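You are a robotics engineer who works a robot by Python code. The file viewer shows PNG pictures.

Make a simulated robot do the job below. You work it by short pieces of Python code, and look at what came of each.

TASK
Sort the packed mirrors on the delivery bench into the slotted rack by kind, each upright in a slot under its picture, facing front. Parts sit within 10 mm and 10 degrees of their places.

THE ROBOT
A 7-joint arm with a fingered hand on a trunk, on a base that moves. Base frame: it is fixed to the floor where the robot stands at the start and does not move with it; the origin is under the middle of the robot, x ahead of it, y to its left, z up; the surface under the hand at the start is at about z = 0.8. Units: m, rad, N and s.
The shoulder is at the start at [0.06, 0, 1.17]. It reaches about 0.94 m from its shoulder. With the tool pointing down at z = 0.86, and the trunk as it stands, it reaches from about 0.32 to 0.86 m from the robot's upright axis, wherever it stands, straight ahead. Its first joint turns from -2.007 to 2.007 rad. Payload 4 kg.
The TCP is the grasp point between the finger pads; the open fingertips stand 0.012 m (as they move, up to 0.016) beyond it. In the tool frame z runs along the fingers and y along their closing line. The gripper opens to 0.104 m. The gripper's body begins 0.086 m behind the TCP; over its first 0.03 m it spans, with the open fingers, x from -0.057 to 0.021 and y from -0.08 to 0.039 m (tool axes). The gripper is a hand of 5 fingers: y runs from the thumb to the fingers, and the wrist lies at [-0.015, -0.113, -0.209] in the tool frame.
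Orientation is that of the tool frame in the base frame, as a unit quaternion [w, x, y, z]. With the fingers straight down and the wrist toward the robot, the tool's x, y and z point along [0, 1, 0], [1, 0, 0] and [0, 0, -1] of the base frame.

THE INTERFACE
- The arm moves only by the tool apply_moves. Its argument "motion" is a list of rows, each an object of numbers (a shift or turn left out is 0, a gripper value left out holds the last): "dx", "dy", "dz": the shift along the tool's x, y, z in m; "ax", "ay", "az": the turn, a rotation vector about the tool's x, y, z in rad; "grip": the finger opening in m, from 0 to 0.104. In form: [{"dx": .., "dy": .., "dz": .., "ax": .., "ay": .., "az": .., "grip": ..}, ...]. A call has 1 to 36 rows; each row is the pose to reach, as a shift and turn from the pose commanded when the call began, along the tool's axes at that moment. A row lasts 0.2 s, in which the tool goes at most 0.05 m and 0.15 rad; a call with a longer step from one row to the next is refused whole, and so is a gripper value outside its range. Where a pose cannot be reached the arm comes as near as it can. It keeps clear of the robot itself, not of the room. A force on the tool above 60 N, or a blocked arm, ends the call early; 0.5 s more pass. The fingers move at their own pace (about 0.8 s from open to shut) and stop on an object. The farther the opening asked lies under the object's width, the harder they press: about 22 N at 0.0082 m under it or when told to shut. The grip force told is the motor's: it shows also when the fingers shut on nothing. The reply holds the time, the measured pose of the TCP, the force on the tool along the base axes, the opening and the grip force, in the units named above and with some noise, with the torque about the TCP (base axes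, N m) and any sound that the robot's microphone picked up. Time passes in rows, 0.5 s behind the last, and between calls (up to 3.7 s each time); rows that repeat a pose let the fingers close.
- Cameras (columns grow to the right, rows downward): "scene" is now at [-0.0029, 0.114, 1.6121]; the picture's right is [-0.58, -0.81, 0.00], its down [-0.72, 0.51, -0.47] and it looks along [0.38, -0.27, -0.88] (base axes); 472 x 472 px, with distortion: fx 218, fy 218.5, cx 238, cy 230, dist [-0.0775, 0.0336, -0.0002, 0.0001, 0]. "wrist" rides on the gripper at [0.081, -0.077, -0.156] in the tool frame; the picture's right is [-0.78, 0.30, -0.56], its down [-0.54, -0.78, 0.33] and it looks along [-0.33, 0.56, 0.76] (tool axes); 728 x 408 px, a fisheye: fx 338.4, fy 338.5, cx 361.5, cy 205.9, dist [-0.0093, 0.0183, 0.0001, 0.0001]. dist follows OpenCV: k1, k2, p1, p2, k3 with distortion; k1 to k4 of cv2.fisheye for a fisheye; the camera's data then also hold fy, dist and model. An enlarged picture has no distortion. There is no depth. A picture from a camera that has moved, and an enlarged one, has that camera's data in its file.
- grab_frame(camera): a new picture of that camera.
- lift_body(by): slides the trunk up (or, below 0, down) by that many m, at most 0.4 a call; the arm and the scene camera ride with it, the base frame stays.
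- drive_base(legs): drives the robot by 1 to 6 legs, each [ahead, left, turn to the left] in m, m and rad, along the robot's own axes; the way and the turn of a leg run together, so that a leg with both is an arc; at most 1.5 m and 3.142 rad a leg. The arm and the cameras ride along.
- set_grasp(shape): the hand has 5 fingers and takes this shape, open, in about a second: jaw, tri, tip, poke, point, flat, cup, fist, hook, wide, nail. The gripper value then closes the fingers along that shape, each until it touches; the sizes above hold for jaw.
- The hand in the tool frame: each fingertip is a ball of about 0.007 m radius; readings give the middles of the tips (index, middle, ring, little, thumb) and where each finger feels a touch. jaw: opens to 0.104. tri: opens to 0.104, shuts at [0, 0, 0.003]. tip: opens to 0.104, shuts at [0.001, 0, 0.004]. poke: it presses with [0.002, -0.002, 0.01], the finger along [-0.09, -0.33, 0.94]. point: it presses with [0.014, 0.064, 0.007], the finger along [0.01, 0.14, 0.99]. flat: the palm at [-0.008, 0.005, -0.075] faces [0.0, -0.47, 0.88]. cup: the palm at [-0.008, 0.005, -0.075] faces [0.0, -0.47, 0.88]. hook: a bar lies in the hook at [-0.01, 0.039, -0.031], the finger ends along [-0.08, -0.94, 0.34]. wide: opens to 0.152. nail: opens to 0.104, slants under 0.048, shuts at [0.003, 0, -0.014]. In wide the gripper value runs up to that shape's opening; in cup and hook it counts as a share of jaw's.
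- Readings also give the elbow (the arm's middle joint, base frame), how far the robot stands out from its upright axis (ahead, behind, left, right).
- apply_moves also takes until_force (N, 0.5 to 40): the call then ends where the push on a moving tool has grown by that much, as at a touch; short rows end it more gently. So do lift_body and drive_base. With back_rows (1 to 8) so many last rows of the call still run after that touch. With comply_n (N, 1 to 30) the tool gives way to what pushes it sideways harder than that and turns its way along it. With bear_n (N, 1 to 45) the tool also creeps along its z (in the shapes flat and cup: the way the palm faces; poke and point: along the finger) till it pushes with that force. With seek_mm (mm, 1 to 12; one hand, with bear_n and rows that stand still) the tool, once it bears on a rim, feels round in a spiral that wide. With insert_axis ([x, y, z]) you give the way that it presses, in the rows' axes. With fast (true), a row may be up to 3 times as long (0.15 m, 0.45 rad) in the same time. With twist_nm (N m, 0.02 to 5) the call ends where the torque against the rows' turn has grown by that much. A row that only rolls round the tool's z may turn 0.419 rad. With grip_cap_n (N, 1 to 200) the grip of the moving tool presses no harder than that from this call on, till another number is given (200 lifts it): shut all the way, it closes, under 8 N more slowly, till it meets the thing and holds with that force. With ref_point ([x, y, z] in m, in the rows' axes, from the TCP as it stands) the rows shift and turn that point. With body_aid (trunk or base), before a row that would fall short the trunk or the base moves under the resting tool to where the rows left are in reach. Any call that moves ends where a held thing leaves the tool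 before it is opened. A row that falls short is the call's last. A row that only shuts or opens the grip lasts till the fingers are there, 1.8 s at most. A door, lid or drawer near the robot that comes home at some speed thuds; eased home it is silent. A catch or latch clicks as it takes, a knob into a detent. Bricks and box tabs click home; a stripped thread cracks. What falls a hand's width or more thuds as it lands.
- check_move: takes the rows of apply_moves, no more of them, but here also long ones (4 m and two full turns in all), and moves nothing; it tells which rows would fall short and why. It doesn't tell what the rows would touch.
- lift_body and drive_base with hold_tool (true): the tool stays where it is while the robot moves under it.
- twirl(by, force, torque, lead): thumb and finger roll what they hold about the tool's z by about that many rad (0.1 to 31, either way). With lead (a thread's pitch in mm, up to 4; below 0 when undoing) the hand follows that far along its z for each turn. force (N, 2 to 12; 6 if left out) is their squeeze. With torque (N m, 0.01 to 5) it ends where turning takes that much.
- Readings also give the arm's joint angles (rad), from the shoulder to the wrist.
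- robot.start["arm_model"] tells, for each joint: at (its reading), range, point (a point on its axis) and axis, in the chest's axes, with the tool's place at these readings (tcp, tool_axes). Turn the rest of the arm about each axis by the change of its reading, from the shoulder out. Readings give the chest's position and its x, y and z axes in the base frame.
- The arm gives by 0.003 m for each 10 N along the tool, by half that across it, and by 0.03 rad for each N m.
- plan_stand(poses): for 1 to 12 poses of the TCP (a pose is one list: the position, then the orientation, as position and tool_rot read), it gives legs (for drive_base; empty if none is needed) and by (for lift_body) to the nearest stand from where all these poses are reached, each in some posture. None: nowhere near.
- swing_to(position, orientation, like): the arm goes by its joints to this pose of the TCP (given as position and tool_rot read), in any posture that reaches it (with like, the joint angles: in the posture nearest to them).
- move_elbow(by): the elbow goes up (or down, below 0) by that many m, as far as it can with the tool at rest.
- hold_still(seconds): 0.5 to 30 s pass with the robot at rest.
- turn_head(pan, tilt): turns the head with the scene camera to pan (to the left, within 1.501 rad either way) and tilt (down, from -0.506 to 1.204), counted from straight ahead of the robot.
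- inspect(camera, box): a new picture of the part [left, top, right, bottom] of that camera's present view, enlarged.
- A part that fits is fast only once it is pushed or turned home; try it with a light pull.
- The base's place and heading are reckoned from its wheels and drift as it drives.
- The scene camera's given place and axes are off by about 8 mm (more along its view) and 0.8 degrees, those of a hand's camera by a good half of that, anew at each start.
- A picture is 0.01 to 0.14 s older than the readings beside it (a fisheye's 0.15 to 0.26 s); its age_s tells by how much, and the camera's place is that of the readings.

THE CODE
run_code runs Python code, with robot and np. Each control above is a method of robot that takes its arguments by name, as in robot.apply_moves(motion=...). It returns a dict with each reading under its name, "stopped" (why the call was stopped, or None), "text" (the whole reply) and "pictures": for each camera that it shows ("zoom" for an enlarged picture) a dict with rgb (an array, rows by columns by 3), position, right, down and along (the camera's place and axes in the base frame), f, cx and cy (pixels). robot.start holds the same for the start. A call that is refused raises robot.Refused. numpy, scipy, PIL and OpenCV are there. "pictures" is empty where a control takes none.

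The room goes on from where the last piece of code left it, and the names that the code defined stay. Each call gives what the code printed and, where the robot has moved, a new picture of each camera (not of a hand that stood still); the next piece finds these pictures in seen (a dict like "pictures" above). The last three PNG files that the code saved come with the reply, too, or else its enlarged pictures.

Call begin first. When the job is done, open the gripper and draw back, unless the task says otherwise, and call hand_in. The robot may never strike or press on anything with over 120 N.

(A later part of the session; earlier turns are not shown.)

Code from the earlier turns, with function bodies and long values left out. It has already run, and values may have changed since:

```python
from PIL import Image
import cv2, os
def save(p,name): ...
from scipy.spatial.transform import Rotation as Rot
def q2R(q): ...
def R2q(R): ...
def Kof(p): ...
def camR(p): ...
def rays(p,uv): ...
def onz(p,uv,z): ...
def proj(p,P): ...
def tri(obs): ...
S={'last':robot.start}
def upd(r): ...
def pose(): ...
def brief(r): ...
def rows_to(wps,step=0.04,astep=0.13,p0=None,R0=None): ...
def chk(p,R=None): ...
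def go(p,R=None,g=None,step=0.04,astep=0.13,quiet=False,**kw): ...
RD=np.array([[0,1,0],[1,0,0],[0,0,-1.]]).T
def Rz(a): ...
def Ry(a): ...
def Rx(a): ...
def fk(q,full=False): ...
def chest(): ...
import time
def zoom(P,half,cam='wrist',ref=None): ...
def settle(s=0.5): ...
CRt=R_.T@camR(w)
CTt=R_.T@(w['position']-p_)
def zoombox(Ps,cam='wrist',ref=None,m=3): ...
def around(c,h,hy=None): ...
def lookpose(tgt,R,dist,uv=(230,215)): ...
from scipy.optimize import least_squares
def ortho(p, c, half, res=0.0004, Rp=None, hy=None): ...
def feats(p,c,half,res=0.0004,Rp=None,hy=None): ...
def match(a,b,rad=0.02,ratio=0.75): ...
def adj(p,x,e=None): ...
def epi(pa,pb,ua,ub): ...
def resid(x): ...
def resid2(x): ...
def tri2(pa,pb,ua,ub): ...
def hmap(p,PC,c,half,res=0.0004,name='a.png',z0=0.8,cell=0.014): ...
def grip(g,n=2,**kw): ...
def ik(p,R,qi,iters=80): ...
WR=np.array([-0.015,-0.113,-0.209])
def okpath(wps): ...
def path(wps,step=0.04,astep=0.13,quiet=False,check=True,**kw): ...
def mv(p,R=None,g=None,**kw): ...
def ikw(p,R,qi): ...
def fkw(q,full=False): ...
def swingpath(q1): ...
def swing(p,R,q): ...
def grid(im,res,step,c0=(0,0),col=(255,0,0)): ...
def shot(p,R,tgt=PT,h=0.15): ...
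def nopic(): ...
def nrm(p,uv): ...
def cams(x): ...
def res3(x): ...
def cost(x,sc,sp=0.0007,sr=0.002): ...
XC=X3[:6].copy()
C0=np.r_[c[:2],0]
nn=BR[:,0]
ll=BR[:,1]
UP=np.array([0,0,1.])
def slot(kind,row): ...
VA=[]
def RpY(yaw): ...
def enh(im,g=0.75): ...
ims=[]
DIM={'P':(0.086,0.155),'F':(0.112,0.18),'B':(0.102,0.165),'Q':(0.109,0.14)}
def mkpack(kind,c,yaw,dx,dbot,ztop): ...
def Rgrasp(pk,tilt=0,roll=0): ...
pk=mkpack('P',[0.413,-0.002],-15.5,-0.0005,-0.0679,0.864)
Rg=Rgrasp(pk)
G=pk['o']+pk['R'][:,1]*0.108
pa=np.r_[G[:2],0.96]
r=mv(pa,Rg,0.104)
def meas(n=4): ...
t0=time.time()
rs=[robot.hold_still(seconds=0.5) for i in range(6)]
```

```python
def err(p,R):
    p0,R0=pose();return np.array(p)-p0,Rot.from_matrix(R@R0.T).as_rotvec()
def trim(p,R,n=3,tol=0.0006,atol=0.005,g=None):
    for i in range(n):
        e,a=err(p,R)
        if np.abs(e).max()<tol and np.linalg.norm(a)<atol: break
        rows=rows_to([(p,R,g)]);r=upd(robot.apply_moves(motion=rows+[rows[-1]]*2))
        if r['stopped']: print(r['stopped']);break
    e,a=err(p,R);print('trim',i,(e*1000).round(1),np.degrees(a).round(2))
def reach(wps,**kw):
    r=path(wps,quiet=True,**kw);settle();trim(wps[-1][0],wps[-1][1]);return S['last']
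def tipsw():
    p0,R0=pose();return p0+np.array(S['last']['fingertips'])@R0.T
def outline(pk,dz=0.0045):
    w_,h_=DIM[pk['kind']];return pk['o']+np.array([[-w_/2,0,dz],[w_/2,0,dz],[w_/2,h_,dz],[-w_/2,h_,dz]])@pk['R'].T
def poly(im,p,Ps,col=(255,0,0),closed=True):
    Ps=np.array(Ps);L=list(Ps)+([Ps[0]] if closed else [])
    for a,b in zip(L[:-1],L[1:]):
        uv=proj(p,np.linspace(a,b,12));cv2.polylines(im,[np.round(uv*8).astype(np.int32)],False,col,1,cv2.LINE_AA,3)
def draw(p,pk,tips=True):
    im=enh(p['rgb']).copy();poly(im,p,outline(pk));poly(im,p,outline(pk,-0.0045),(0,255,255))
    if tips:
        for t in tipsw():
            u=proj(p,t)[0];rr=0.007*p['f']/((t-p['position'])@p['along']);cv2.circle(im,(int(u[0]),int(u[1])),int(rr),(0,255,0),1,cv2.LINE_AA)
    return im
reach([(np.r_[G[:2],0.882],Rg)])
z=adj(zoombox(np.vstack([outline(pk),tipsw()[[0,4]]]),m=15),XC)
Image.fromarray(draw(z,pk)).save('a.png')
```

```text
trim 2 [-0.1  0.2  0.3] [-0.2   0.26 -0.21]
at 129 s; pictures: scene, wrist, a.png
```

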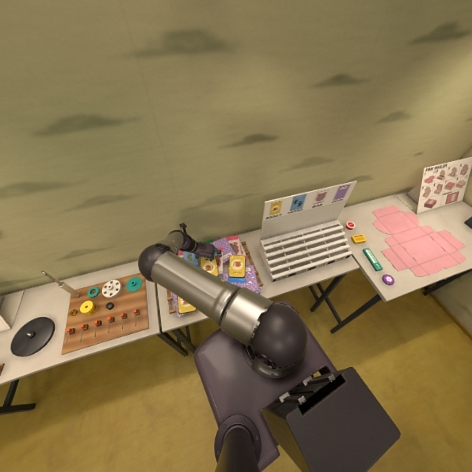

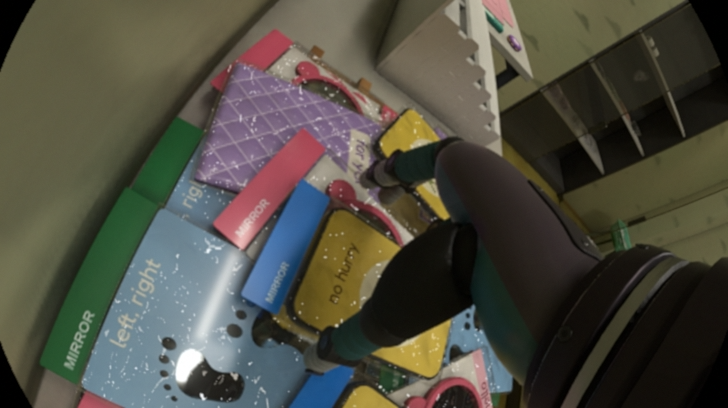

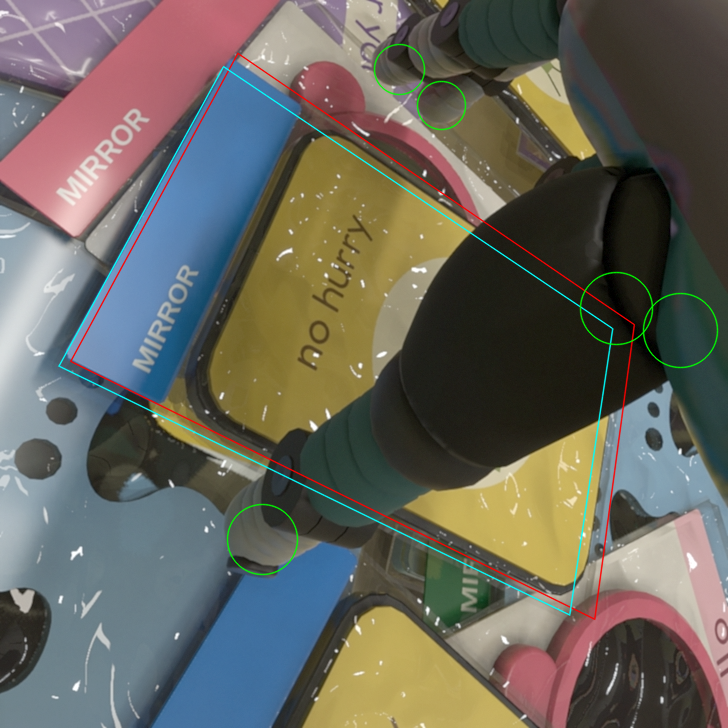

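```python
def touchlines(r): return [l for l in r['text'].split('\n') if any(k in l for k in ('touch','sound','heard','stop','slip','left the'))]
r=path([(np.r_[G[:2],0.862],Rg)],step=0.002,check=False,until_force=2.0)
r=settle();print(r['text'])
print(tipsw())
```

```text
t 132.1 pos [ 0.4542 -0.0127  0.8649] q [ 0.004  0.99  -0.138  0.   ] F [-0.1, 0.4, 0.1] w 0.1022 gf 0.0 stop stopped in row 10: the force on the tool changed by as much as was asked; the commanded pose now lies on the row's line, as far along as the tool got
t: 132.6
position: [0.4543, -0.0125, 0.865]
tool_rot: [0.003, 0.99, -0.138, 0.0]
contact_force: [0.7, 0.4, 0.0]
mean force: [0.11, 0.3, 0.01]
ft_torque: [-0.03, 0.01, 0.01]
width: 0.1022
grip_force: 0.2
shape: tri
fingertips: [[0.0083, 0.0587, 0.0028], [-0.0088, 0.0586, 0.0046], [-0.0255, -0.0074, -0.0549], [-0.0358, -0.0079, -0.0614], [0.0005, -0.0603, 0.0019]]
joint angles: [-0.501, 1.74, -0.719, 0.88, 0.286, 1.009, 2.093]
elbow: [0.2201, 0.1672, 1.3124]
trunk travel left (down, up): [-0.951, 0.039]
robot x, y, heading: [-0.1415, 0.0007, -0.0]
stands out: [0.668, 0.276, 0.276, 0.276]
chest position: [-0.1387, 0.0028, 1.3722]
chest axes: [[1.0, 0.0023, -0.002], [-0.0023, 1.0, -0.0012], [0.002, 0.0012, 1.0]]
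head pan, tilt: [-0.501, 0.901]
[[ 0.4462 -0.0712  0.8626]
 [ 0.4298 -0.0665  0.8607]
 [ 0.4318  0.0019  0.9198]
 [ 0.4221  0.0053  0.9263]
 [ 0.4713  0.0454  0.8627]]
at 133 s; pictures: scene, wrist
```

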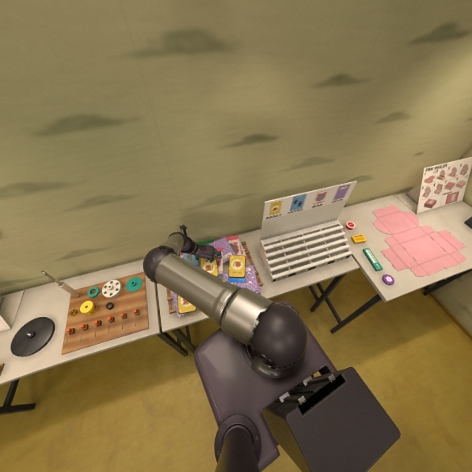

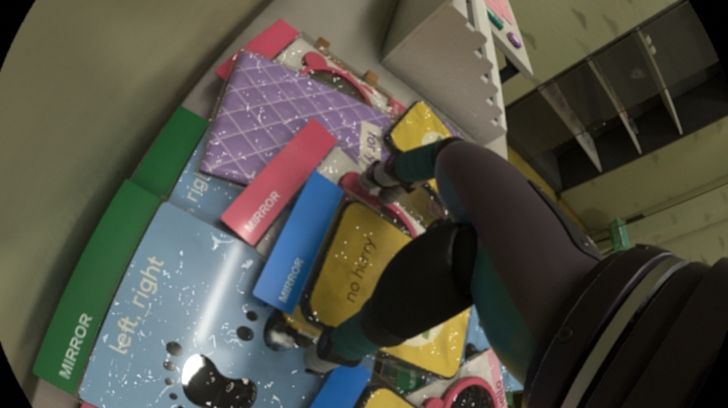

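```python
r=upd(robot.apply_moves(motion=[{'grip':0.092},{'grip':0.087},{'grip':0.083},{'grip':0.079},{'grip':0.079}]));print(r['text'])
pG,RG=pose()
r=path([(pG+[0,0,0.03],RG)],step=0.006,check=False);r=settle(1.0);print(r['text'])
def inhand(pk,pG,RG): return dict(kind=pk['kind'],o=RG.T@(pk['o']-pG),R=RG.T@pk['R'])
def held():
    p0,R0=pose();return dict(kind=H['kind'],o=p0+R0@H['o'],R=R0@H['R'])
H=inhand(pk,pG,RG);print(H)
z=adj(zoombox(np.vstack([outline(held()),tipsw()[[0,4]]]),m=15),XC)
Image.fromarray(draw(z,held())).save('a.png')
```

```text
t: 134.7
position: [0.4541, -0.0126, 0.8653]
tool_rot: [0.005, 0.99, -0.138, -0.001]
contact_force: [-0.3, -0.7, 1.0]
mean force: [-0.25, -0.26, 1.12]
ft_torque: [-0.05, 0.03, 0.03]
width: 0.0848
grip_force: 16.8
shape: tri
fingertips: [[0.0084, 0.0488, 0.0046], [-0.0086, 0.0484, 0.0038], [-0.0248, -0.0059, -0.0644], [-0.0363, -0.006, -0.0705], [-0.0001, -0.046, 0.0035]]
touch: [[0.0093, 0.0438, 0.0023], [-0.0088, 0.0458, 0.0047], -, -, [0.0, -0.042, 0.0032]]
joint angles: [-0.503, 1.74, -0.721, 0.878, 0.284, 1.011, 2.094]
elbow: [0.2201, 0.1672, 1.3124]
joints allow a turn about the tool's z of: [0.873, -4.189]
trunk travel left (down, up): [-0.951, 0.039]
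robot x, y, heading: [-0.1415, 0.0007, -0.0]
stands out: [0.668, 0.276, 0.276, 0.276]
chest position: [-0.1388, 0.0028, 1.3722]
chest axes: [[1.0, 0.0024, -0.002], [-0.0024, 1.0, -0.0012], [0.002, 0.0012, 1.0]]
head pan, tilt: [-0.501, 0.901]
t 136.3 pos [ 0.4534 -0.0122  0.8937] q [ 0.001  0.991 -0.137 -0.003] F [-0.1, 0.0, -0.3] w 0.083 gf 13.2 stop None
t: 137.3
position: [0.4536, -0.0121, 0.8939]
tool_rot: [0.001, 0.991, -0.137, -0.003]
contact_force: [0.4, 0.2, -0.3]
mean force: [0.07, -0.32, -0.77]
ft_torque: [-0.03, -0.04, -0.04]
width: 0.0833
grip_force: 12.1
shape: tri
fingertips: [[0.0081, 0.0493, 0.0044], [-0.0086, 0.0484, 0.0038], [-0.0255, -0.0049, -0.0666], [-0.037, -0.0062, -0.0707], [0.0, -0.0473, 0.0042]]
touch: [[0.0082, 0.0441, 0.0033], [-0.0099, 0.0441, 0.0044], -, -, [0.0, -0.0425, 0.0022]]
joint angles: [-0.524, 1.663, -0.719, 0.967, 0.281, 1.002, 2.056]
elbow: [0.2234, 0.1751, 1.3381]
trunk travel left (down, up): [-0.951, 0.039]
robot x, y, heading: [-0.1415, 0.0007, -0.0]
stands out: [0.667, 0.276, 0.276, 0.276]
chest position: [-0.1386, 0.0029, 1.3722]
chest axes: [[1.0, 0.0023, -0.0021], [-0.0023, 1.0, -0.0013], [0.0021, 0.0013, 1.0]]
head pan, tilt: [-0.501, 0.901]
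{'kind': 'P', 'o': array([-0.1103,  0.0009,  0.0059]), 'R': array([[ 0.0065,  1.    , -0.0006],
       [ 0.9999, -0.0065,  0.0102],
       [ 0.0102, -0.0007, -0.9999]])}
at 137 s; pictures: scene, wrist, a.png
```

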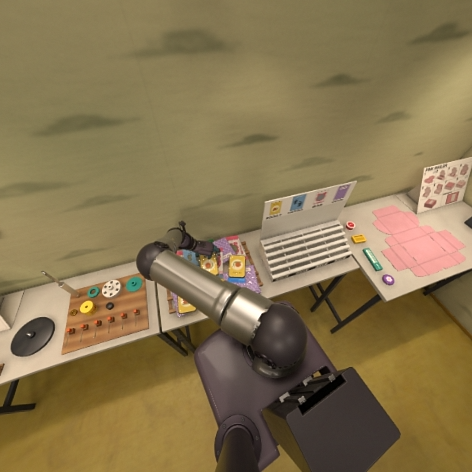

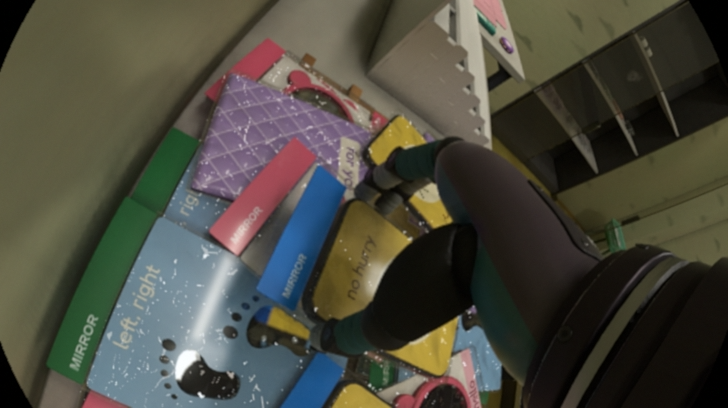

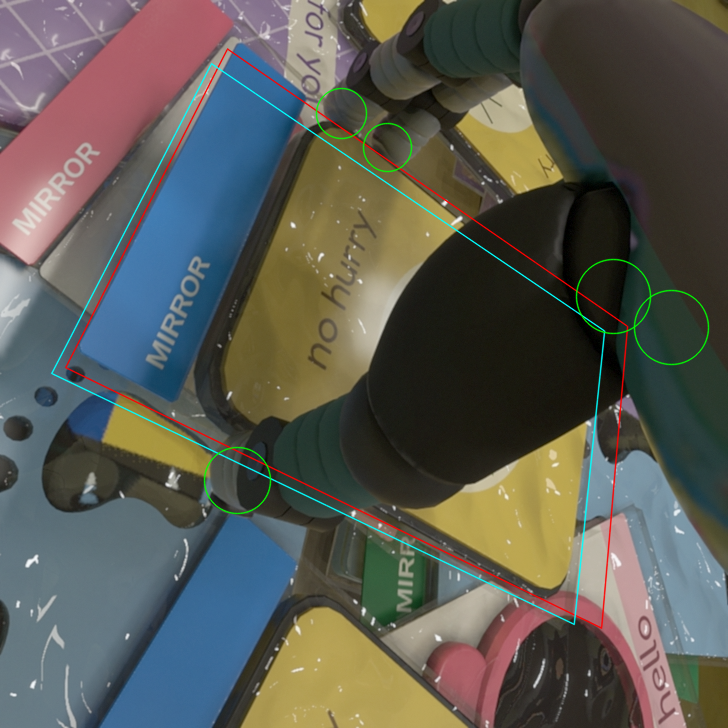

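```python
TRES=0.0003
def rect(p,pk,dz,m=0.015,res=TRES):
    w_,h_=DIM[pk['kind']]
    c=pk['o']+pk['R']@[0,h_/2,dz]
    im,uv,P=ortho(p,c,w_/2+m,res,pk['R'],hy=h_/2+m)
    Hh,W=p['rgb'].shape[:2]
    ok=(uv[...,0]>1)&(uv[...,0]<W-2)&(uv[...,1]>1)&(uv[...,1]<Hh-2)
    return im,uv,ok,(P-pk['o'])@pk['R']
TP={}
def mktemplate(pk,views,levels):
    # levels: list of (dz, maskfn(x,y))
    L=[]
    for dz,fn in levels:
        st=[]
        for p in views:
            im,uv,ok,X=rect(p,pk,dz);a=im.astype(np.float32);a[~ok]=np.nan;st.append(a)
        T=np.nan_to_num(np.nanpercentile(np.array(st),35,axis=0)).astype(np.float32)
        mask=fn(X[...,0],X[...,1]).astype(np.uint8)
        Tb=cv2.GaussianBlur(T,(0,0),1.0)
        gx=cv2.Sobel(Tb,cv2.CV_32F,1,0)/8;gy=cv2.Sobel(Tb,cv2.CV_32F,0,1)/8
        me=cv2.erode(mask,np.ones((3,3),np.uint8))
        kp=[];h=15
        for i in range(45,T.shape[0]-45,13):
            for j in range(45,T.shape[1]-45,13):
                mm=me[i-h:i+h+1,j-h:j+h+1]
                if mm.mean()<0.45: continue
                a=gx[i-h:i+h+1,j-h:j+h+1]*mm[...,None];b=gy[i-h:i+h+1,j-h:j+h+1]*mm[...,None]
                ST=np.array([[(a*a).sum(),(a*b).sum()],[(a*b).sum(),(b*b).sum()]])/mm.sum()
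                ev,U=np.linalg.eigh(ST)
                if ev[1]<12: continue
                wv=np.array([1.0 if ev[0]/ev[1]>0.25 else (0.4 if ev[0]/ev[1]>0.1 else 0),1.0])
                kp.append((i,j,(U*wv).T,X[i,j]))
        L.append(dict(dz=dz,T=Tb,mask=mask,kp=kp))
    TP[pk['kind']]=L;print([len(l['kp']) for l in L])
    return np.hstack([(l['T']*(0.4+0.6*l['mask'][...,None])).astype(np.uint8) for l in L])
def perturb(pk,x,piv):
    Rr=Rot.from_rotvec(x[3:]).as_matrix();q=dict(pk)
    q['R']=pk['R']@Rr;q['o']=pk['o']+pk['R']@(x[:3]+piv-Rr@piv);return q
def fitpack(views,pk0,sig=(0.005,0.005,0.003,0.15,0.03,0.05),pivy=0.108,rads=(28,10,4),thr=0.8,verbose=True):
    piv=np.array([0,pivy,0]);x=np.zeros(6);h=15;sig=np.array(sig)
    for rad in rads:
        pk=perturb(pk0,x,piv);obs=[]
        for p in views:
            Xs=[];Us=[];Ws=[]
            for l in TP[pk['kind']]:
                im,uv,ok,X=rect(p,pk,l['dz']);im=cv2.GaussianBlur(im.astype(np.float32),(0,0),1.0)
                for i,j,W_,X0 in l['kp']:
                    if not ok[i-h,j-h]&ok[i+h,j+h]&ok[i-h,j+h]&ok[i+h,j-h]: continue
                    s_=cv2.matchTemplate(im[i-h-rad:i+h+rad+1,j-h-rad:j+h+rad+1],l['T'][i-h:i+h+1,j-h:j+h+1],cv2.TM_CCOEFF_NORMED,mask=l['mask'][i-h:i+h+1,j-h:j+h+1])
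                    s_=np.nan_to_num(s_,nan=0,posinf=0,neginf=0);g_=np.arange(-rad,rad+1)/rad
                    a,b=np.unravel_index(np.argmax(s_-0.04*(g_[:,None]**2+g_[None]**2)),s_.shape)
                    if s_[a,b]<thr or a in(0,2*rad) or b in (0,2*rad): continue
                    f=lambda u,v,w: float(np.clip(0.5*(u-w)/min(u-2*v+w,-1e-6),-0.5,0.5))
                    ii=i+a-rad+f(*s_[a-1:a+2,b]);jj=j+b-rad+f(*s_[a,b-1:b+2])
                    Xs.append(X0);Us.append(cv2.getRectSubPix(uv[...,0].copy(),(1,1),(jj,ii))[0,0]);Us.append(cv2.getRectSubPix(uv[...,1].copy(),(1,1),(jj,ii))[0,0]);Ws.append(W_)
            if Xs: obs.append((p,np.array(Xs),rays(p,np.array(Us).reshape(-1,2)),np.array(Ws)))
        def rs(x):
            q=perturb(pk0,x,piv);out=[]
            for p,Xs,v,Ws in obs:
                o=(p['position']-q['o'])@q['R'];vv=v@q['R'];t=(Xs[:,2]-o[2])/vv[:,2]
                d=(o+vv*t[:,None]-Xs)[:,:2]*[1,-1];out.append(np.einsum('nij,nj->ni',Ws,d))
            return np.vstack(out)
        for sc in ([0.003,0.001] if rad>12 else [0.0008,0.0003]):
            def cf(x):
                r=rs(x)/sc;n2=(r**2).sum(1,keepdims=True)+1e-9
                return np.r_[(r*np.sqrt(np.log1p(n2)/n2)).ravel(),x/sig]
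            s=least_squares(cf,x,x_scale=sig);x=s.x
    e=np.linalg.norm(rs(x),axis=1);inl=e<0.0005;Xa=np.vstack([o[1] for o in obs])[inl]
    if verbose: print('fit inl %d/%d'%(inl.sum(),len(e)),'yrange',(Xa[:,1].min()*1000).round(),(Xa[:,1].max()*1000).round(),'d mm',(x[:3]*1000).round(1),'deg',np.degrees(x[3:]).round(1),'sd',np.degrees(np.sqrt(np.diag(np.linalg.inv(s.jac.T@s.jac)))[3:]).round(2))
    q=perturb(pk0,x,piv);q['inl']=int(inl.sum());return q
def rr(x,y,x0,x1,y0,y1,r=0.0):
    dx=np.maximum(np.maximum(x0+r-x,x-(x1-r)),0);dy=np.maximum(np.maximum(y0+r-y,y-(y1-r)),0);return np.hypot(dx,dy)<=r+1e-9
im=mktemplate(pk,[VA[i] for i in (1,2,3,4,7,8,9,11,12)],[(0.0042,lambda x,y:rr(x,y,-0.0418,0.0418,0.0012,0.1295,0.012)),(0.0004,lambda x,y:rr(x,y,-0.041,0.041,0.133,0.153))])
t0=time.time();f=fitpack([z],held());print(time.time()-t0)
Image.fromarray(np.hstack([enh(im),cv2.resize(draw(z,f),(im.shape[0],im.shape[0]))])).save('a.png')
print(outline(f,-0.0045))
```

```text
[494, 34]
fit inl 110/111 yrange 4.0 137.0 d mm [ 3.  -0.5  1. ] deg [ 5.4  0.  -0.7] sd [0.13 0.18 0.07]
13.72552490234375
[[ 0.3589  0.0566  0.8755]
 [ 0.3351 -0.026   0.8747]
 [ 0.4835 -0.0688  0.8884]
 [ 0.5072  0.0138  0.8892]]
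at 137 s; pictures: a.png
```

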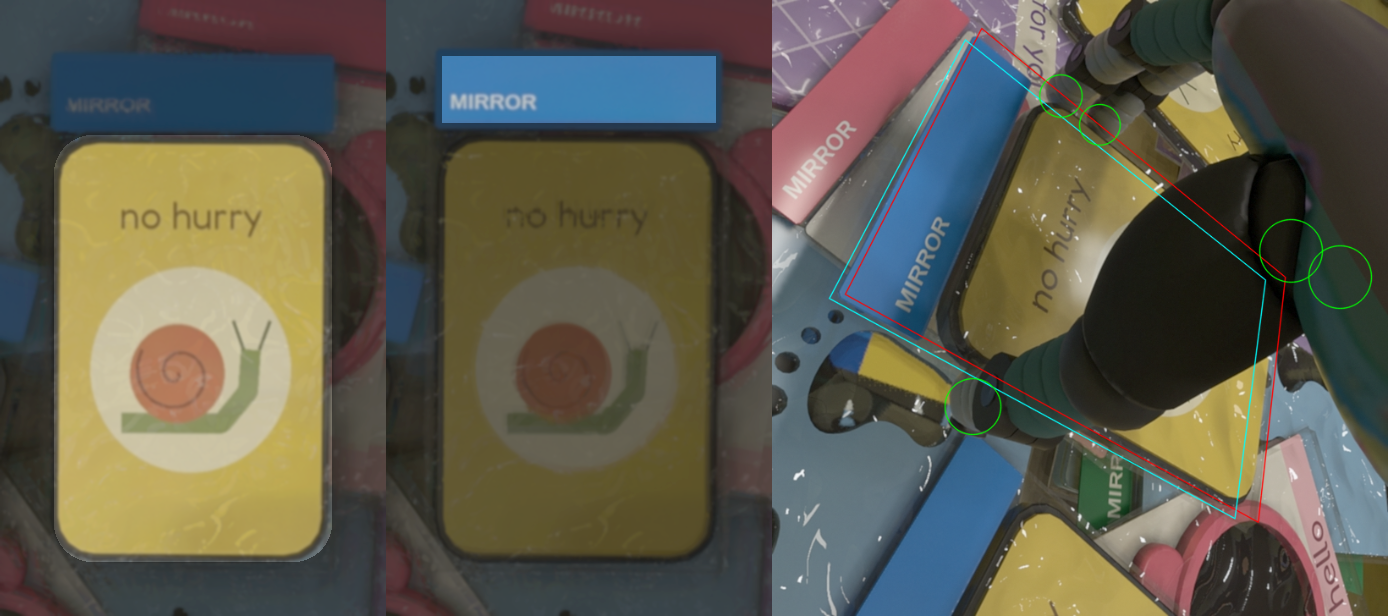

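```python
p0,R0=pose();H=inhand(f,p0,R0)
r=mv(p0+[0,0,0.1],R0,step=0.02)
def packR(tilt=0): return np.stack([-ll,UP,-nn],1)@Rx(tilt)   # tilt>0: top toward the robot
def toolfor(o,Rk,Hh=None):
    Hh=Hh or H;R=Rk@Hh['R'].T;return np.array(o)-R@Hh['o'],R
Hn=dict(kind='P',o=np.array([-0.11,0,0.006]),R=np.array([[0,1,0],[1,0,0],[0,0,-1.]]))
p0,R0=pose()
for kind,row in [('P',0),('P',2),('P',4),('F',4),('Q',0),('Q',4)]:
    p3,R3=toolfor(slot(kind,row)-nn*0.05+UP*0.07,packR(3),Hn);p4,R4=toolfor(slot(kind,row),packR(3),Hn)
    Rm=Rot.from_matrix([R0,R3]).mean().as_matrix()
    print(kind,row,p4,p4+R4@WR,okpath([([0.37,-0.15,1.05],Rm),(p3,R3),(p4,R4)]),ikw(p4,R4,[0,1.4,0,2,0,-1,0]))
```

```text
t 139.5 pos [ 0.4515 -0.0116  0.9944] q [ 0.001  0.991 -0.137 -0.003] F [-1.0, -0.5, -0.5] w 0.0833 gf 12.3 stop None
P 0 [ 0.3398 -0.3327  0.9952] [ 0.1542 -0.1859  0.9693] (True, 'every row is in reach') (array([ 1.1799,  1.8387,  0.425 ,  1.543 , -0.4573, -1.6637,  1.1221]), np.float64(4.606378363915955e-05), np.float64(0.3433847030664263))
P 2 [ 0.2768 -0.3218  0.9595] [ 0.0911 -0.1751  0.9336] (True, 'every row is in reach') (array([ 1.3147,  1.9484,  0.3505,  1.5404, -0.6155, -1.7255,  1.1275]), np.float64(5.119782924119491e-05), np.float64(0.281630283271717))
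P 4 [ 0.2135 -0.3109  0.9235] [ 0.0278 -0.1641  0.8976] (False, "would fall short: row 11, 12, 13, 14 (row 11: the arm would meet the robot's body; short by 0.01 m and 0.035 rad; the last pose is in reach with the trunk moved by -0.05 m; with body_aid the robot looks for a place from which the rows are in reach)") (array([ 1.407 ,  2.0439,  0.2279,  1.493 , -0.7073, -1.7967,  1.1872]), np.float64(5.785624495888486e-05), np.float64(0.21039312322658987))
F 4 [ 0.1945 -0.4209  0.9235] [ 0.0088 -0.2742  0.8976] (False, "would fall short: row 13 (row 13: the arm would meet the robot's body; short by 0.022 m and 0.052 rad; another posture of the arm reaches the last pose; with body_aid the robot looks for a place from which the rows are in reach)") (array([ 1.3616,  1.9446,  0.0854,  1.3069, -0.5771, -1.6633,  1.4764]), np.float64(4.700318967346735e-05), np.float64(0.3438211226105641))
Q 0 [ 0.2802 -0.6778  0.9952] [ 0.0946 -0.531   0.9693] (False, "would fall short: row 18, 19 (row 18: the arm would meet the robot's body; short by 0.011 m and 0.0 rad; the last pose is in reach with the trunk moved by -0.1 m; with body_aid the robot looks for a place from which the rows are in reach)") (array([ 1.2651,  2.0245,  0.0391,  0.3401, -0.5974, -0.9176,  1.9778]), np.float64(1.5232883201065154e-05), np.float64(0.30519503228196665))
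Q 4 [ 0.1539 -0.656   0.9235] [-0.0318 -0.5092  0.8976] (False, "would fall short: row 19, 20 (row 19: the arm would meet the robot's body; short by 0.041 m and 0.0 rad; the last pose is in reach with the trunk moved by -0.1 m; with body_aid the robot looks for a place from which the rows are in reach)") (array([ 1.4625,  2.2584, -0.2058,  0.1214, -0.5849, -1.038 ,  2.1323]), np.float64(2.7058444807209292e-05), np.float64(0.08651191359599339))
at 140 s; pictures: scene, wrist
```

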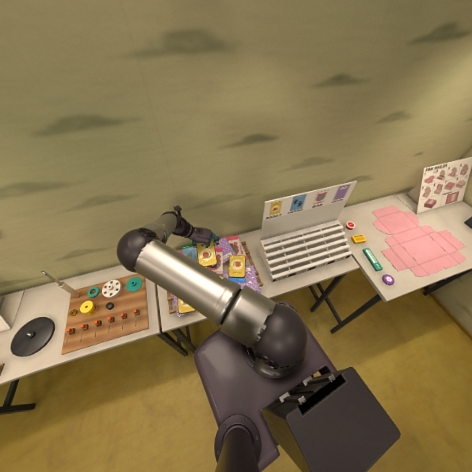

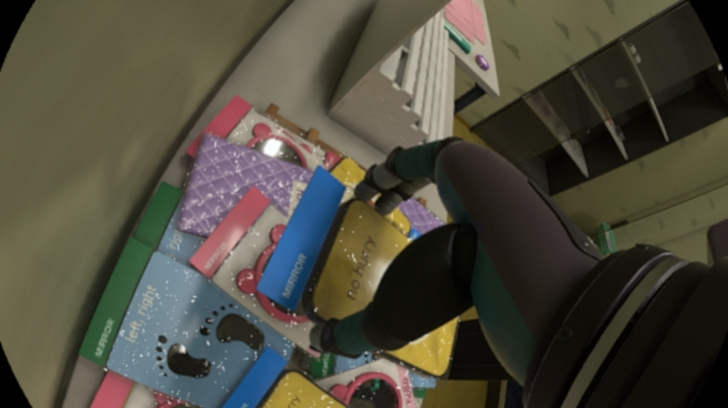

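```python
r=upd(robot.lift_body(by=-0.14,hold_tool=True));brief(r);print(r['joint angles'],r['chest position'],r['elbow'])
p0,R0=pose()
for kind,row in [('P',0),('P',2),('P',3),('P',4),('F',4),('Q',0),('Q',4)]:
    p3,R3=toolfor(slot(kind,row)-nn*0.05+UP*0.07,packR(3),Hn);p4,R4=toolfor(slot(kind,row),packR(3),Hn)
    Rm=Rot.from_matrix([R0,R3]).mean().as_matrix()
    print(kind,row,okpath([([0.37,-0.15,1.05],Rm),(p3,R3),(p4,R4)]),ikw(p4,R4,[0,1.4,0,2,0,-1,0])[0])
```

```text
t 142.2 pos [ 0.4519 -0.0128  0.9941] q [ 0.001  0.991 -0.137 -0.003] F [0.2, -0.9, -0.9] w 0.0845 gf 15.0 stop None
[-0.646, 1.161, -0.848, 1.293, 0.18, 1.168, 1.857] [-0.1401, 0.0029, 1.2318] [0.1748, 0.1944, 1.3688]
P 0 (True, 'every row is in reach') [ 1.1343  1.4211  0.4186  1.929  -0.2462 -1.6996  1.1555]
P 2 (True, 'every row is in reach') [ 1.3648  1.5893  0.4216  1.971  -0.5296 -1.7581  1.0312]
P 3 (False, "would fall short: row 11, 12, 13 (row 11: the arm would meet the robot's body; short by 0.033 m and 0.105 rad; another posture of the arm reaches the last pose; with body_aid the robot looks for a place from which the rows are in reach)") [ 1.4527  1.6557  0.3788  1.974  -0.6471 -1.7792  1.0088]
P 4 (False, "would fall short: row 10, 11, 12, 13, 14 (row 10: the arm would meet the robot's body; short by 0.017 m and 0.052 rad; another posture of the arm reaches the last pose; with body_aid the robot looks for a place from which the rows are in reach)") [ 1.5214  1.7099  0.3153  1.9652 -0.7443 -1.8062  1.0115]
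F 4 (True, 'every row is in reach') [ 1.3947  1.5484  0.1156  1.7736 -0.5786 -1.7017  1.4084]
Q 0 (True, 'every row is in reach') [ 1.2726  1.5231  0.0346  0.9721 -0.5364 -1.0241  1.8856]
Q 4 (True, 'every row is in reach') [ 1.4307  1.6442 -0.0799  1.0124 -0.6325 -1.2602  1.9497]
at 142 s; pictures: scene, wrist
```

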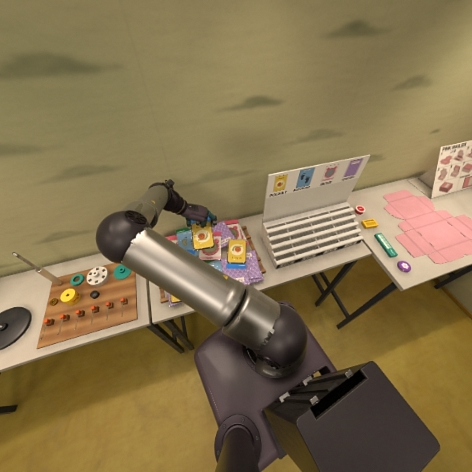

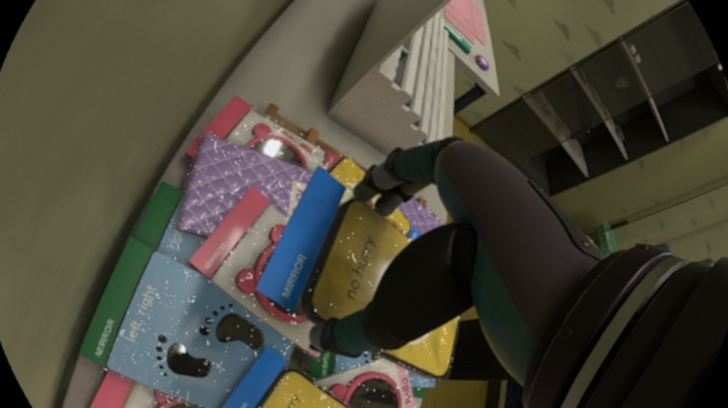

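```python
def see_held(save_=True,**kw):
    global H
    settle();hp=held()
    z=adj(zoombox(np.vstack([outline(hp),tipsw()[[0,4]]]),m=15),XC)
    f=fitpack([z],hp,**kw);p0,R0=pose();H=inhand(f,p0,R0)
    if save_: Image.fromarray(draw(z,f)).save('a.png')
    return z,f
p0,R0=pose()
p3,R3=toolfor(slot('P',0)-nn*0.04+UP*0.07,packR(3));Rm=Rot.from_matrix([R0,R3]).mean().as_matrix()
r=path([([0.37,-0.15,1.06],Rm),(p3-nn*0.02,R3),(p3,R3)],step=0.025,astep=0.1);print(r['joint angles'],r['elbow'],touchlines(r))
z,f=see_held();print(H)
```

```text
t 146.0 pos [ 0.3021 -0.3245  1.0678] q [ 0.066  0.719 -0.064  0.689] F [0.0, -0.7, -0.8] w 0.0839 gf 12.3 stop None
[-0.239, 1.557, -0.871, 2.194, 0.595, -1.285, 2.536] [0.2586, 0.0827, 1.2473] ['touch: [[0.0092, 0.0441, 0.0031], [-0.0088, 0.0445, 0.0034], -, -, [0.0, -0.0424, 0.0025]]']
fit inl 111/147 yrange 16.0 145.0 d mm [-1.3  0.9 -1.2] deg [-3.3  0.5  0.6] sd [0.22 0.25 0.08]
{'kind': 'P', 'o': array([-0.1098,  0.0025,  0.0099]), 'R': array([[ 0.006 ,  0.9993, -0.0371],
       [ 0.9998, -0.0053,  0.019 ],
       [ 0.0188, -0.0372, -0.9991]])}
at 147 s; pictures: scene, wrist, a.png
```

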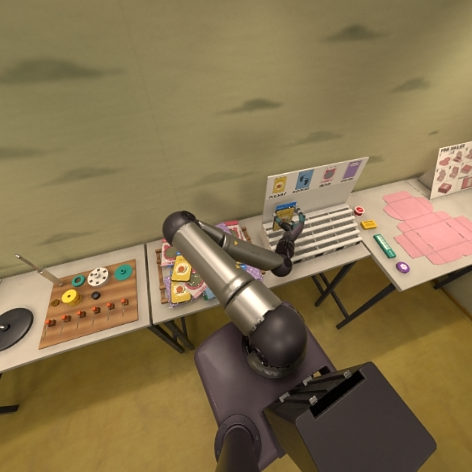

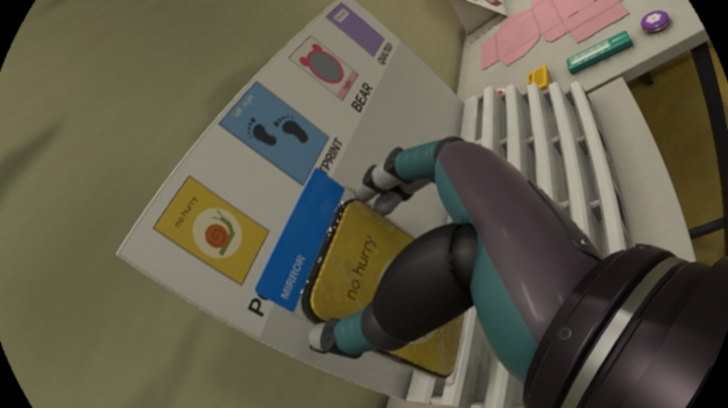

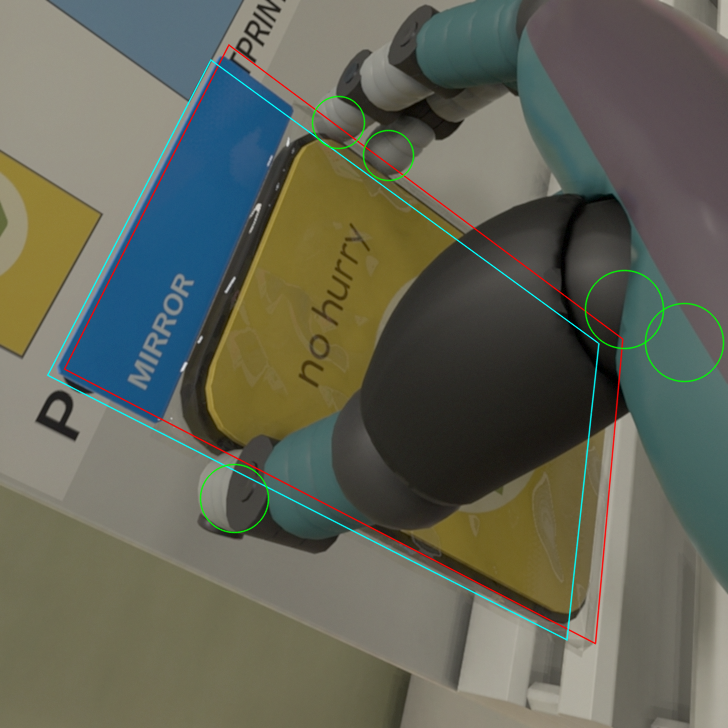

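```python
f=fitpack([z],f);f=fitpack([z],f,rads=(6,3));p0,R0=pose();H=inhand(f,p0,R0);print(H)
SL={'P':0.0905,'F':0.117,'B':0.107,'Q':0.114}
def drawslot(im,p,kind,row):
    o=slot(kind,row)+UP*0.0305;L=SL[kind]/2
    poly(im,p,[o+ll*a*L+nn*b*0.0062 for a,b in [(1,1),(-1,1),(-1,-1),(1,-1)]],(255,255,0))
    o=o+UP*0.004;poly(im,p,[o+ll*(L+0.008)-nn*0.0102,o-ll*L-nn*0.0102],(255,0,255),False)
    poly(im,p,[o+ll*(L+0.008)-nn*0.0102,o+ll*(L+0.008)-nn*0.0218,o-ll*L-nn*0.0218],(255,0,255),False)
def cornerview(kind,row):
    hp=held();c=hp['o']-hp['R'][:,0]*(DIM[kind][0]/2-0.012)
    z=adj(zoombox(np.array([c+a for a in np.vstack([np.eye(3),-np.eye(3)])*0.028])),XC)
    im=draw(z,hp,False);drawslot(im,z,kind,row);return z,im
p,R=toolfor(slot('P',0)+UP*0.041,packR(3))
reach([(p+UP*0.02,R),(p,R)],step=0.015)
zc,im=cornerview('P',0);Image.fromarray(im).save('a.png')
zs=zoombox(around(slot('P',0)+UP*0.06,0.08),'scene');save(zs,'b.png')
```

```text
fit inl 111/147 yrange 16.0 145.0 d mm [-0. -0.  0.] deg [-0.  0. -0.] sd [0.23 0.25 0.09]
fit inl 112/120 yrange 16.0 145.0 d mm [ 0. -0. -0.] deg [ 0.1 -0.1  0. ] sd [0.22 0.25 0.08]
{'kind': 'P', 'o': array([-0.1098,  0.0026,  0.0102]), 'R': array([[ 0.0064,  0.9992, -0.0391],
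       [ 0.9998, -0.0057,  0.0173],
       [ 0.0171, -0.0392, -0.9991]])}
trim 2 [0.5 0.7 0.5] [-0.02 -0.06 -0.07]
at 151 s; pictures: scene, wrist, a.png, b.png
```

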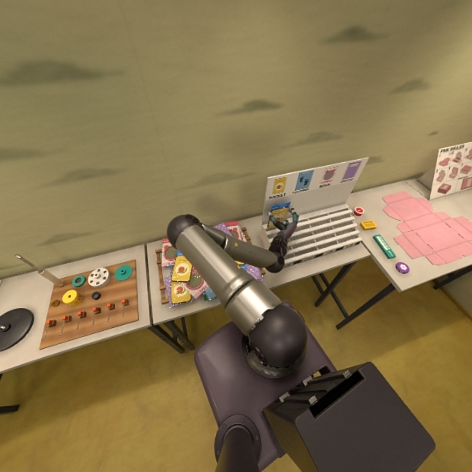

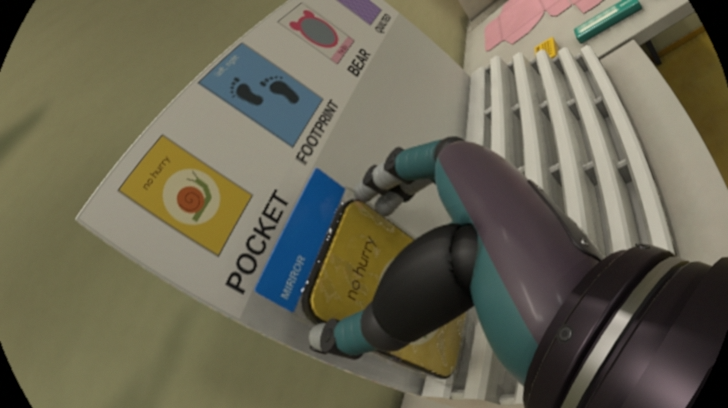

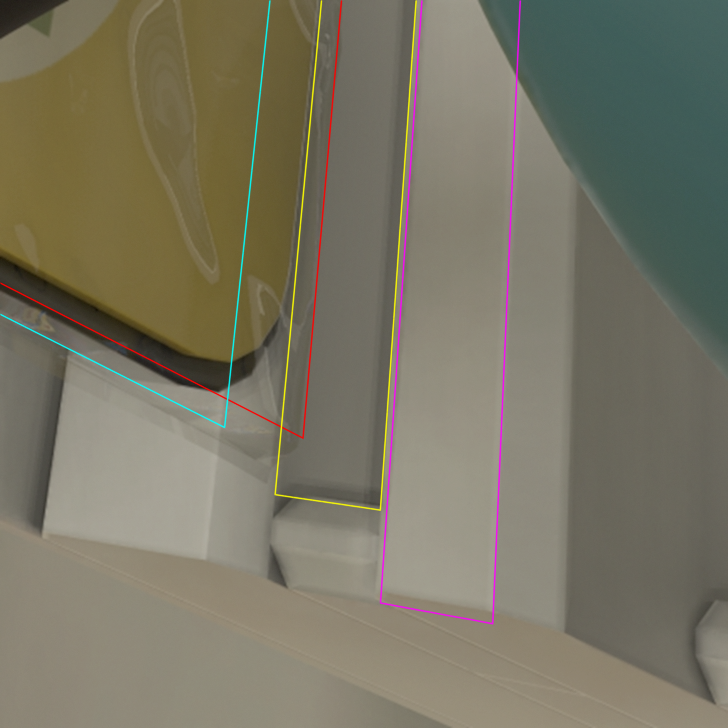

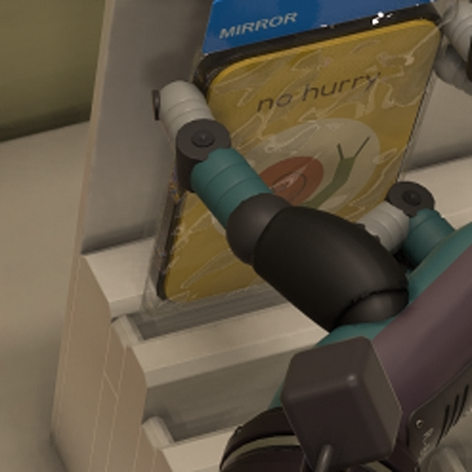

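```python
def rel(kind,row):
    hp=held();d=hp['o']-slot(kind,row);a=Rot.from_matrix(packR(0).T@hp['R']).as_rotvec()
    return 'bottom s,n,z mm %s  tilt,yaw,roll %s'%((np.array([-d@ll,d@nn,d[2]])*1000).round(1),np.degrees(a).round(1))
p1,R1=toolfor(slot('P',0)+UP*0.02,packR(2));p2,R2_=toolfor(slot('P',0)-UP*0.004,packR(1))
r=path([(p1,R1),(p2,R2_)],step=0.003,check=False,until_force=3.0)
r=settle();print(rel('P',0),r['mean force'],touchlines(r))
z,f=see_held();print(rel('P',0))
```

```text
t 155.0 pos [ 0.3433 -0.3313  0.9969] q [ 0.067  0.71  -0.071  0.697] F [0.3, -0.1, -0.3] w 0.0832 gf 11.2 stop stopped in row 15: the force on the tool changed by as much as was asked; the commanded pose now lies on the row's line, as far along as the tool got
bottom s,n,z mm [ 0.6 -0.6  1.4]  tilt,yaw,roll [ 1.2 -0.6  0.1] [0.11, -0.32, -0.53] ['touch: [[0.0092, 0.0446, 0.0031], [-0.0079, 0.0441, 0.0037], -, -, [0.0004, -0.0428, 0.002]]']
fit inl 106/142 yrange 4.0 145.0 d mm [-0.2  0.4 -1. ] deg [0.2 0.2 0.5] sd [0.13 0.24 0.07]
bottom s,n,z mm [1.3 0.7 1.8]  tilt,yaw,roll [ 1.4 -0.4  0.6]
at 156 s; pictures: scene, wrist, a.png
```

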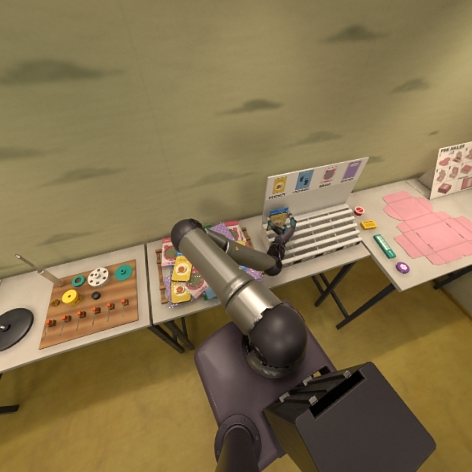

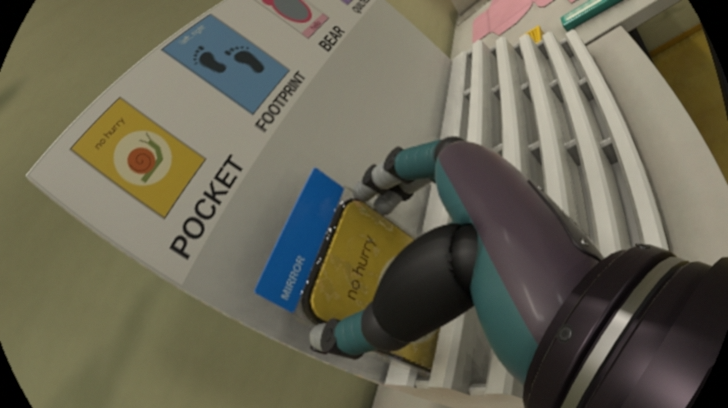

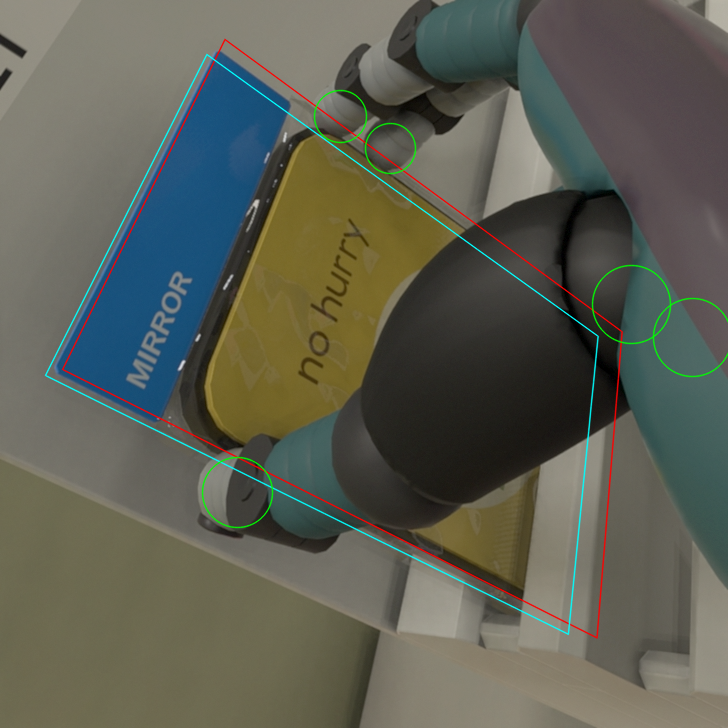

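```python
PLACED={}
def release(kind,row,extra=0.011,back=0.05):
    w_=DIM[kind][0];hp=held()
    r=upd(robot.apply_moves(motion=[{'grip':w_+0.002},{'grip':w_+0.006},{'grip':w_+extra},{'grip':w_+extra}]));print('open',r['width'],r['mean force'] if 'mean force' in r else '',touchlines(r))
    p0,R0=pose()
    r=path([(p0-nn*0.016,R0)],step=0.004,check=False,quiet=True,until_force=3.0)
    r=path([(p0-nn*back+UP*0.02,R0)],step=0.015,check=False,quiet=True);settle()
    pk=dict(kind=kind,o=slot(kind,row),R=packR(0))
    z=adj(zoombox(outline(pk),m=12),XC)
    f=fitpack([z],pk,sig=(0.003,0.003,0.006,0.06,0.03,0.03))
    d=f['o']-slot(kind,row);a=Rot.from_matrix(packR(0).T@f['R']).as_rotvec()
    print('placed',kind,row,'s,n,z',(np.array([-d@ll,d@nn,d[2]])*1000).round(1),'deg',np.degrees(a).round(1));PLACED[kind,row]=f
    return z,f
z,f=release('P',0);Image.fromarray(draw(z,f,False)).save('a.png')
```

```text
open 0.0947 [-0.19, 0.08, -0.03] []
fit inl 117/161 yrange 4.0 145.0 d mm [ 0.2  1.6 -0. ] deg [ 1.9 -2.2  0.6] sd [0.18 0.29 0.07]
placed P 0 s,n,z [1.4 3.6 1.6] deg [ 1.9 -2.2  0.6]
at 161 s; pictures: scene, wrist, a.png
```

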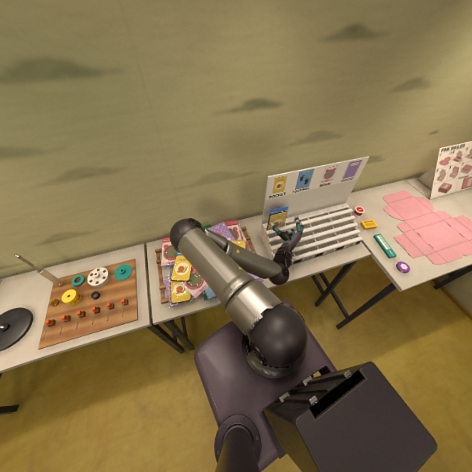

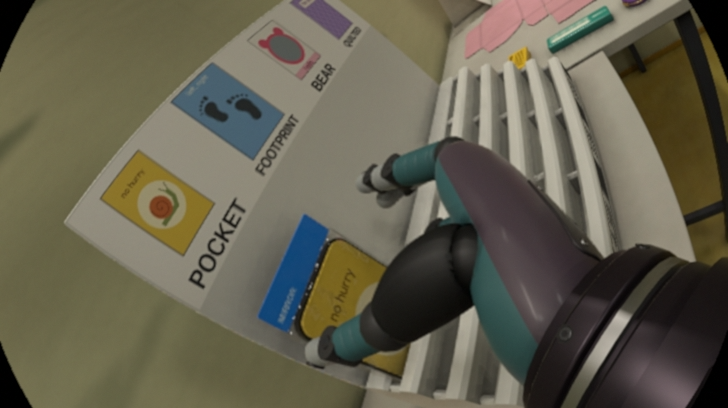

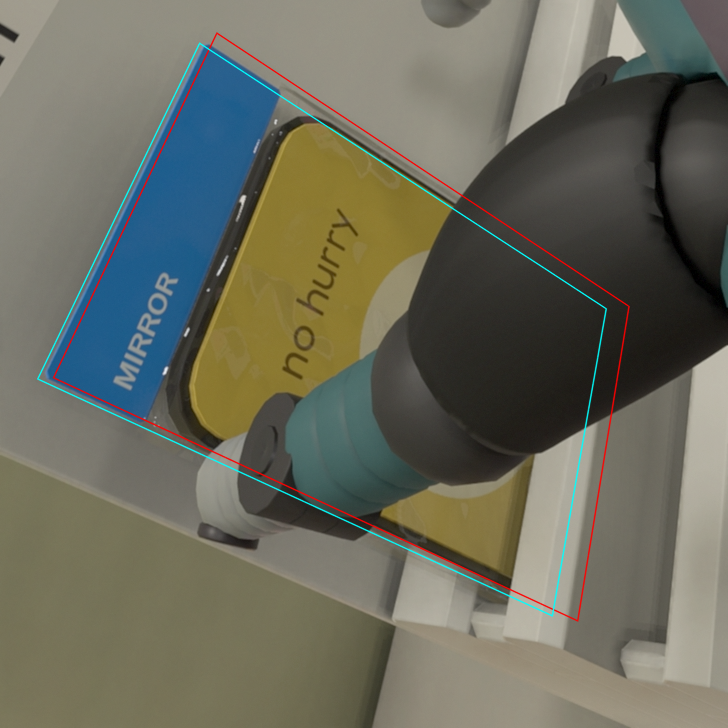

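```python
RS=Rz(-100)@Ry(12)@RD
def survey(tgt,offs=((0,0),),d=0.33,h=0.115,R=None):
    out=[];R=RS if R is None else R
    for a,b in offs:
        p,v=lookpose(tgt,R,d,(235,205));p=p+nn*a+ll*b
        r=mv(p,R,quiet=True);settle(0.8)
        out.append(adj(zoombox(around(tgt,h)),XC))
    print(r['joint angles'])
    return out
def topile():
    p0,R0=pose();Rm=Rot.from_matrix([R0,RS]).mean().as_matrix()
    s_=-(p0-C0)@ll
    p1=C0+nn*min(0.0,(p0-C0)@nn)-ll*s_+UP*1.10
    wps=[(p1,R0)]
    if s_>0.12: wps.append((C0+nn*0.0-ll*0.08+UP*1.10,R0))
    wps+=[([0.35,-0.14,1.08],Rm),([0.37,-0.03,1.05],RS)]
    r=path(wps,quiet=True);print(r['joint angles'])
topile()
SV=survey([0.44,-0.03,0.85],offs=((0,0),(-0.06,0.03),(0.0,-0.07),(0.02,0.05)))
ims=[]
for p in SV[:3:2]:
    im,_,_=ortho(p,[0.437,-0.022,0.8505],0.07,0.00028,RpY(-23),hy=0.105);ims.append(grid(enh(im),0.00028,0.01))
Image.fromarray(np.hstack(ims)).save('a.png')
```

```text
[-0.55, 0.71, -0.627, 1.751, -0.042, 0.874, 1.801]
[-0.637, 0.887, -0.557, 1.574, 0.03, 0.937, 1.951]
at 174 s; pictures: scene, wrist, a.png
```

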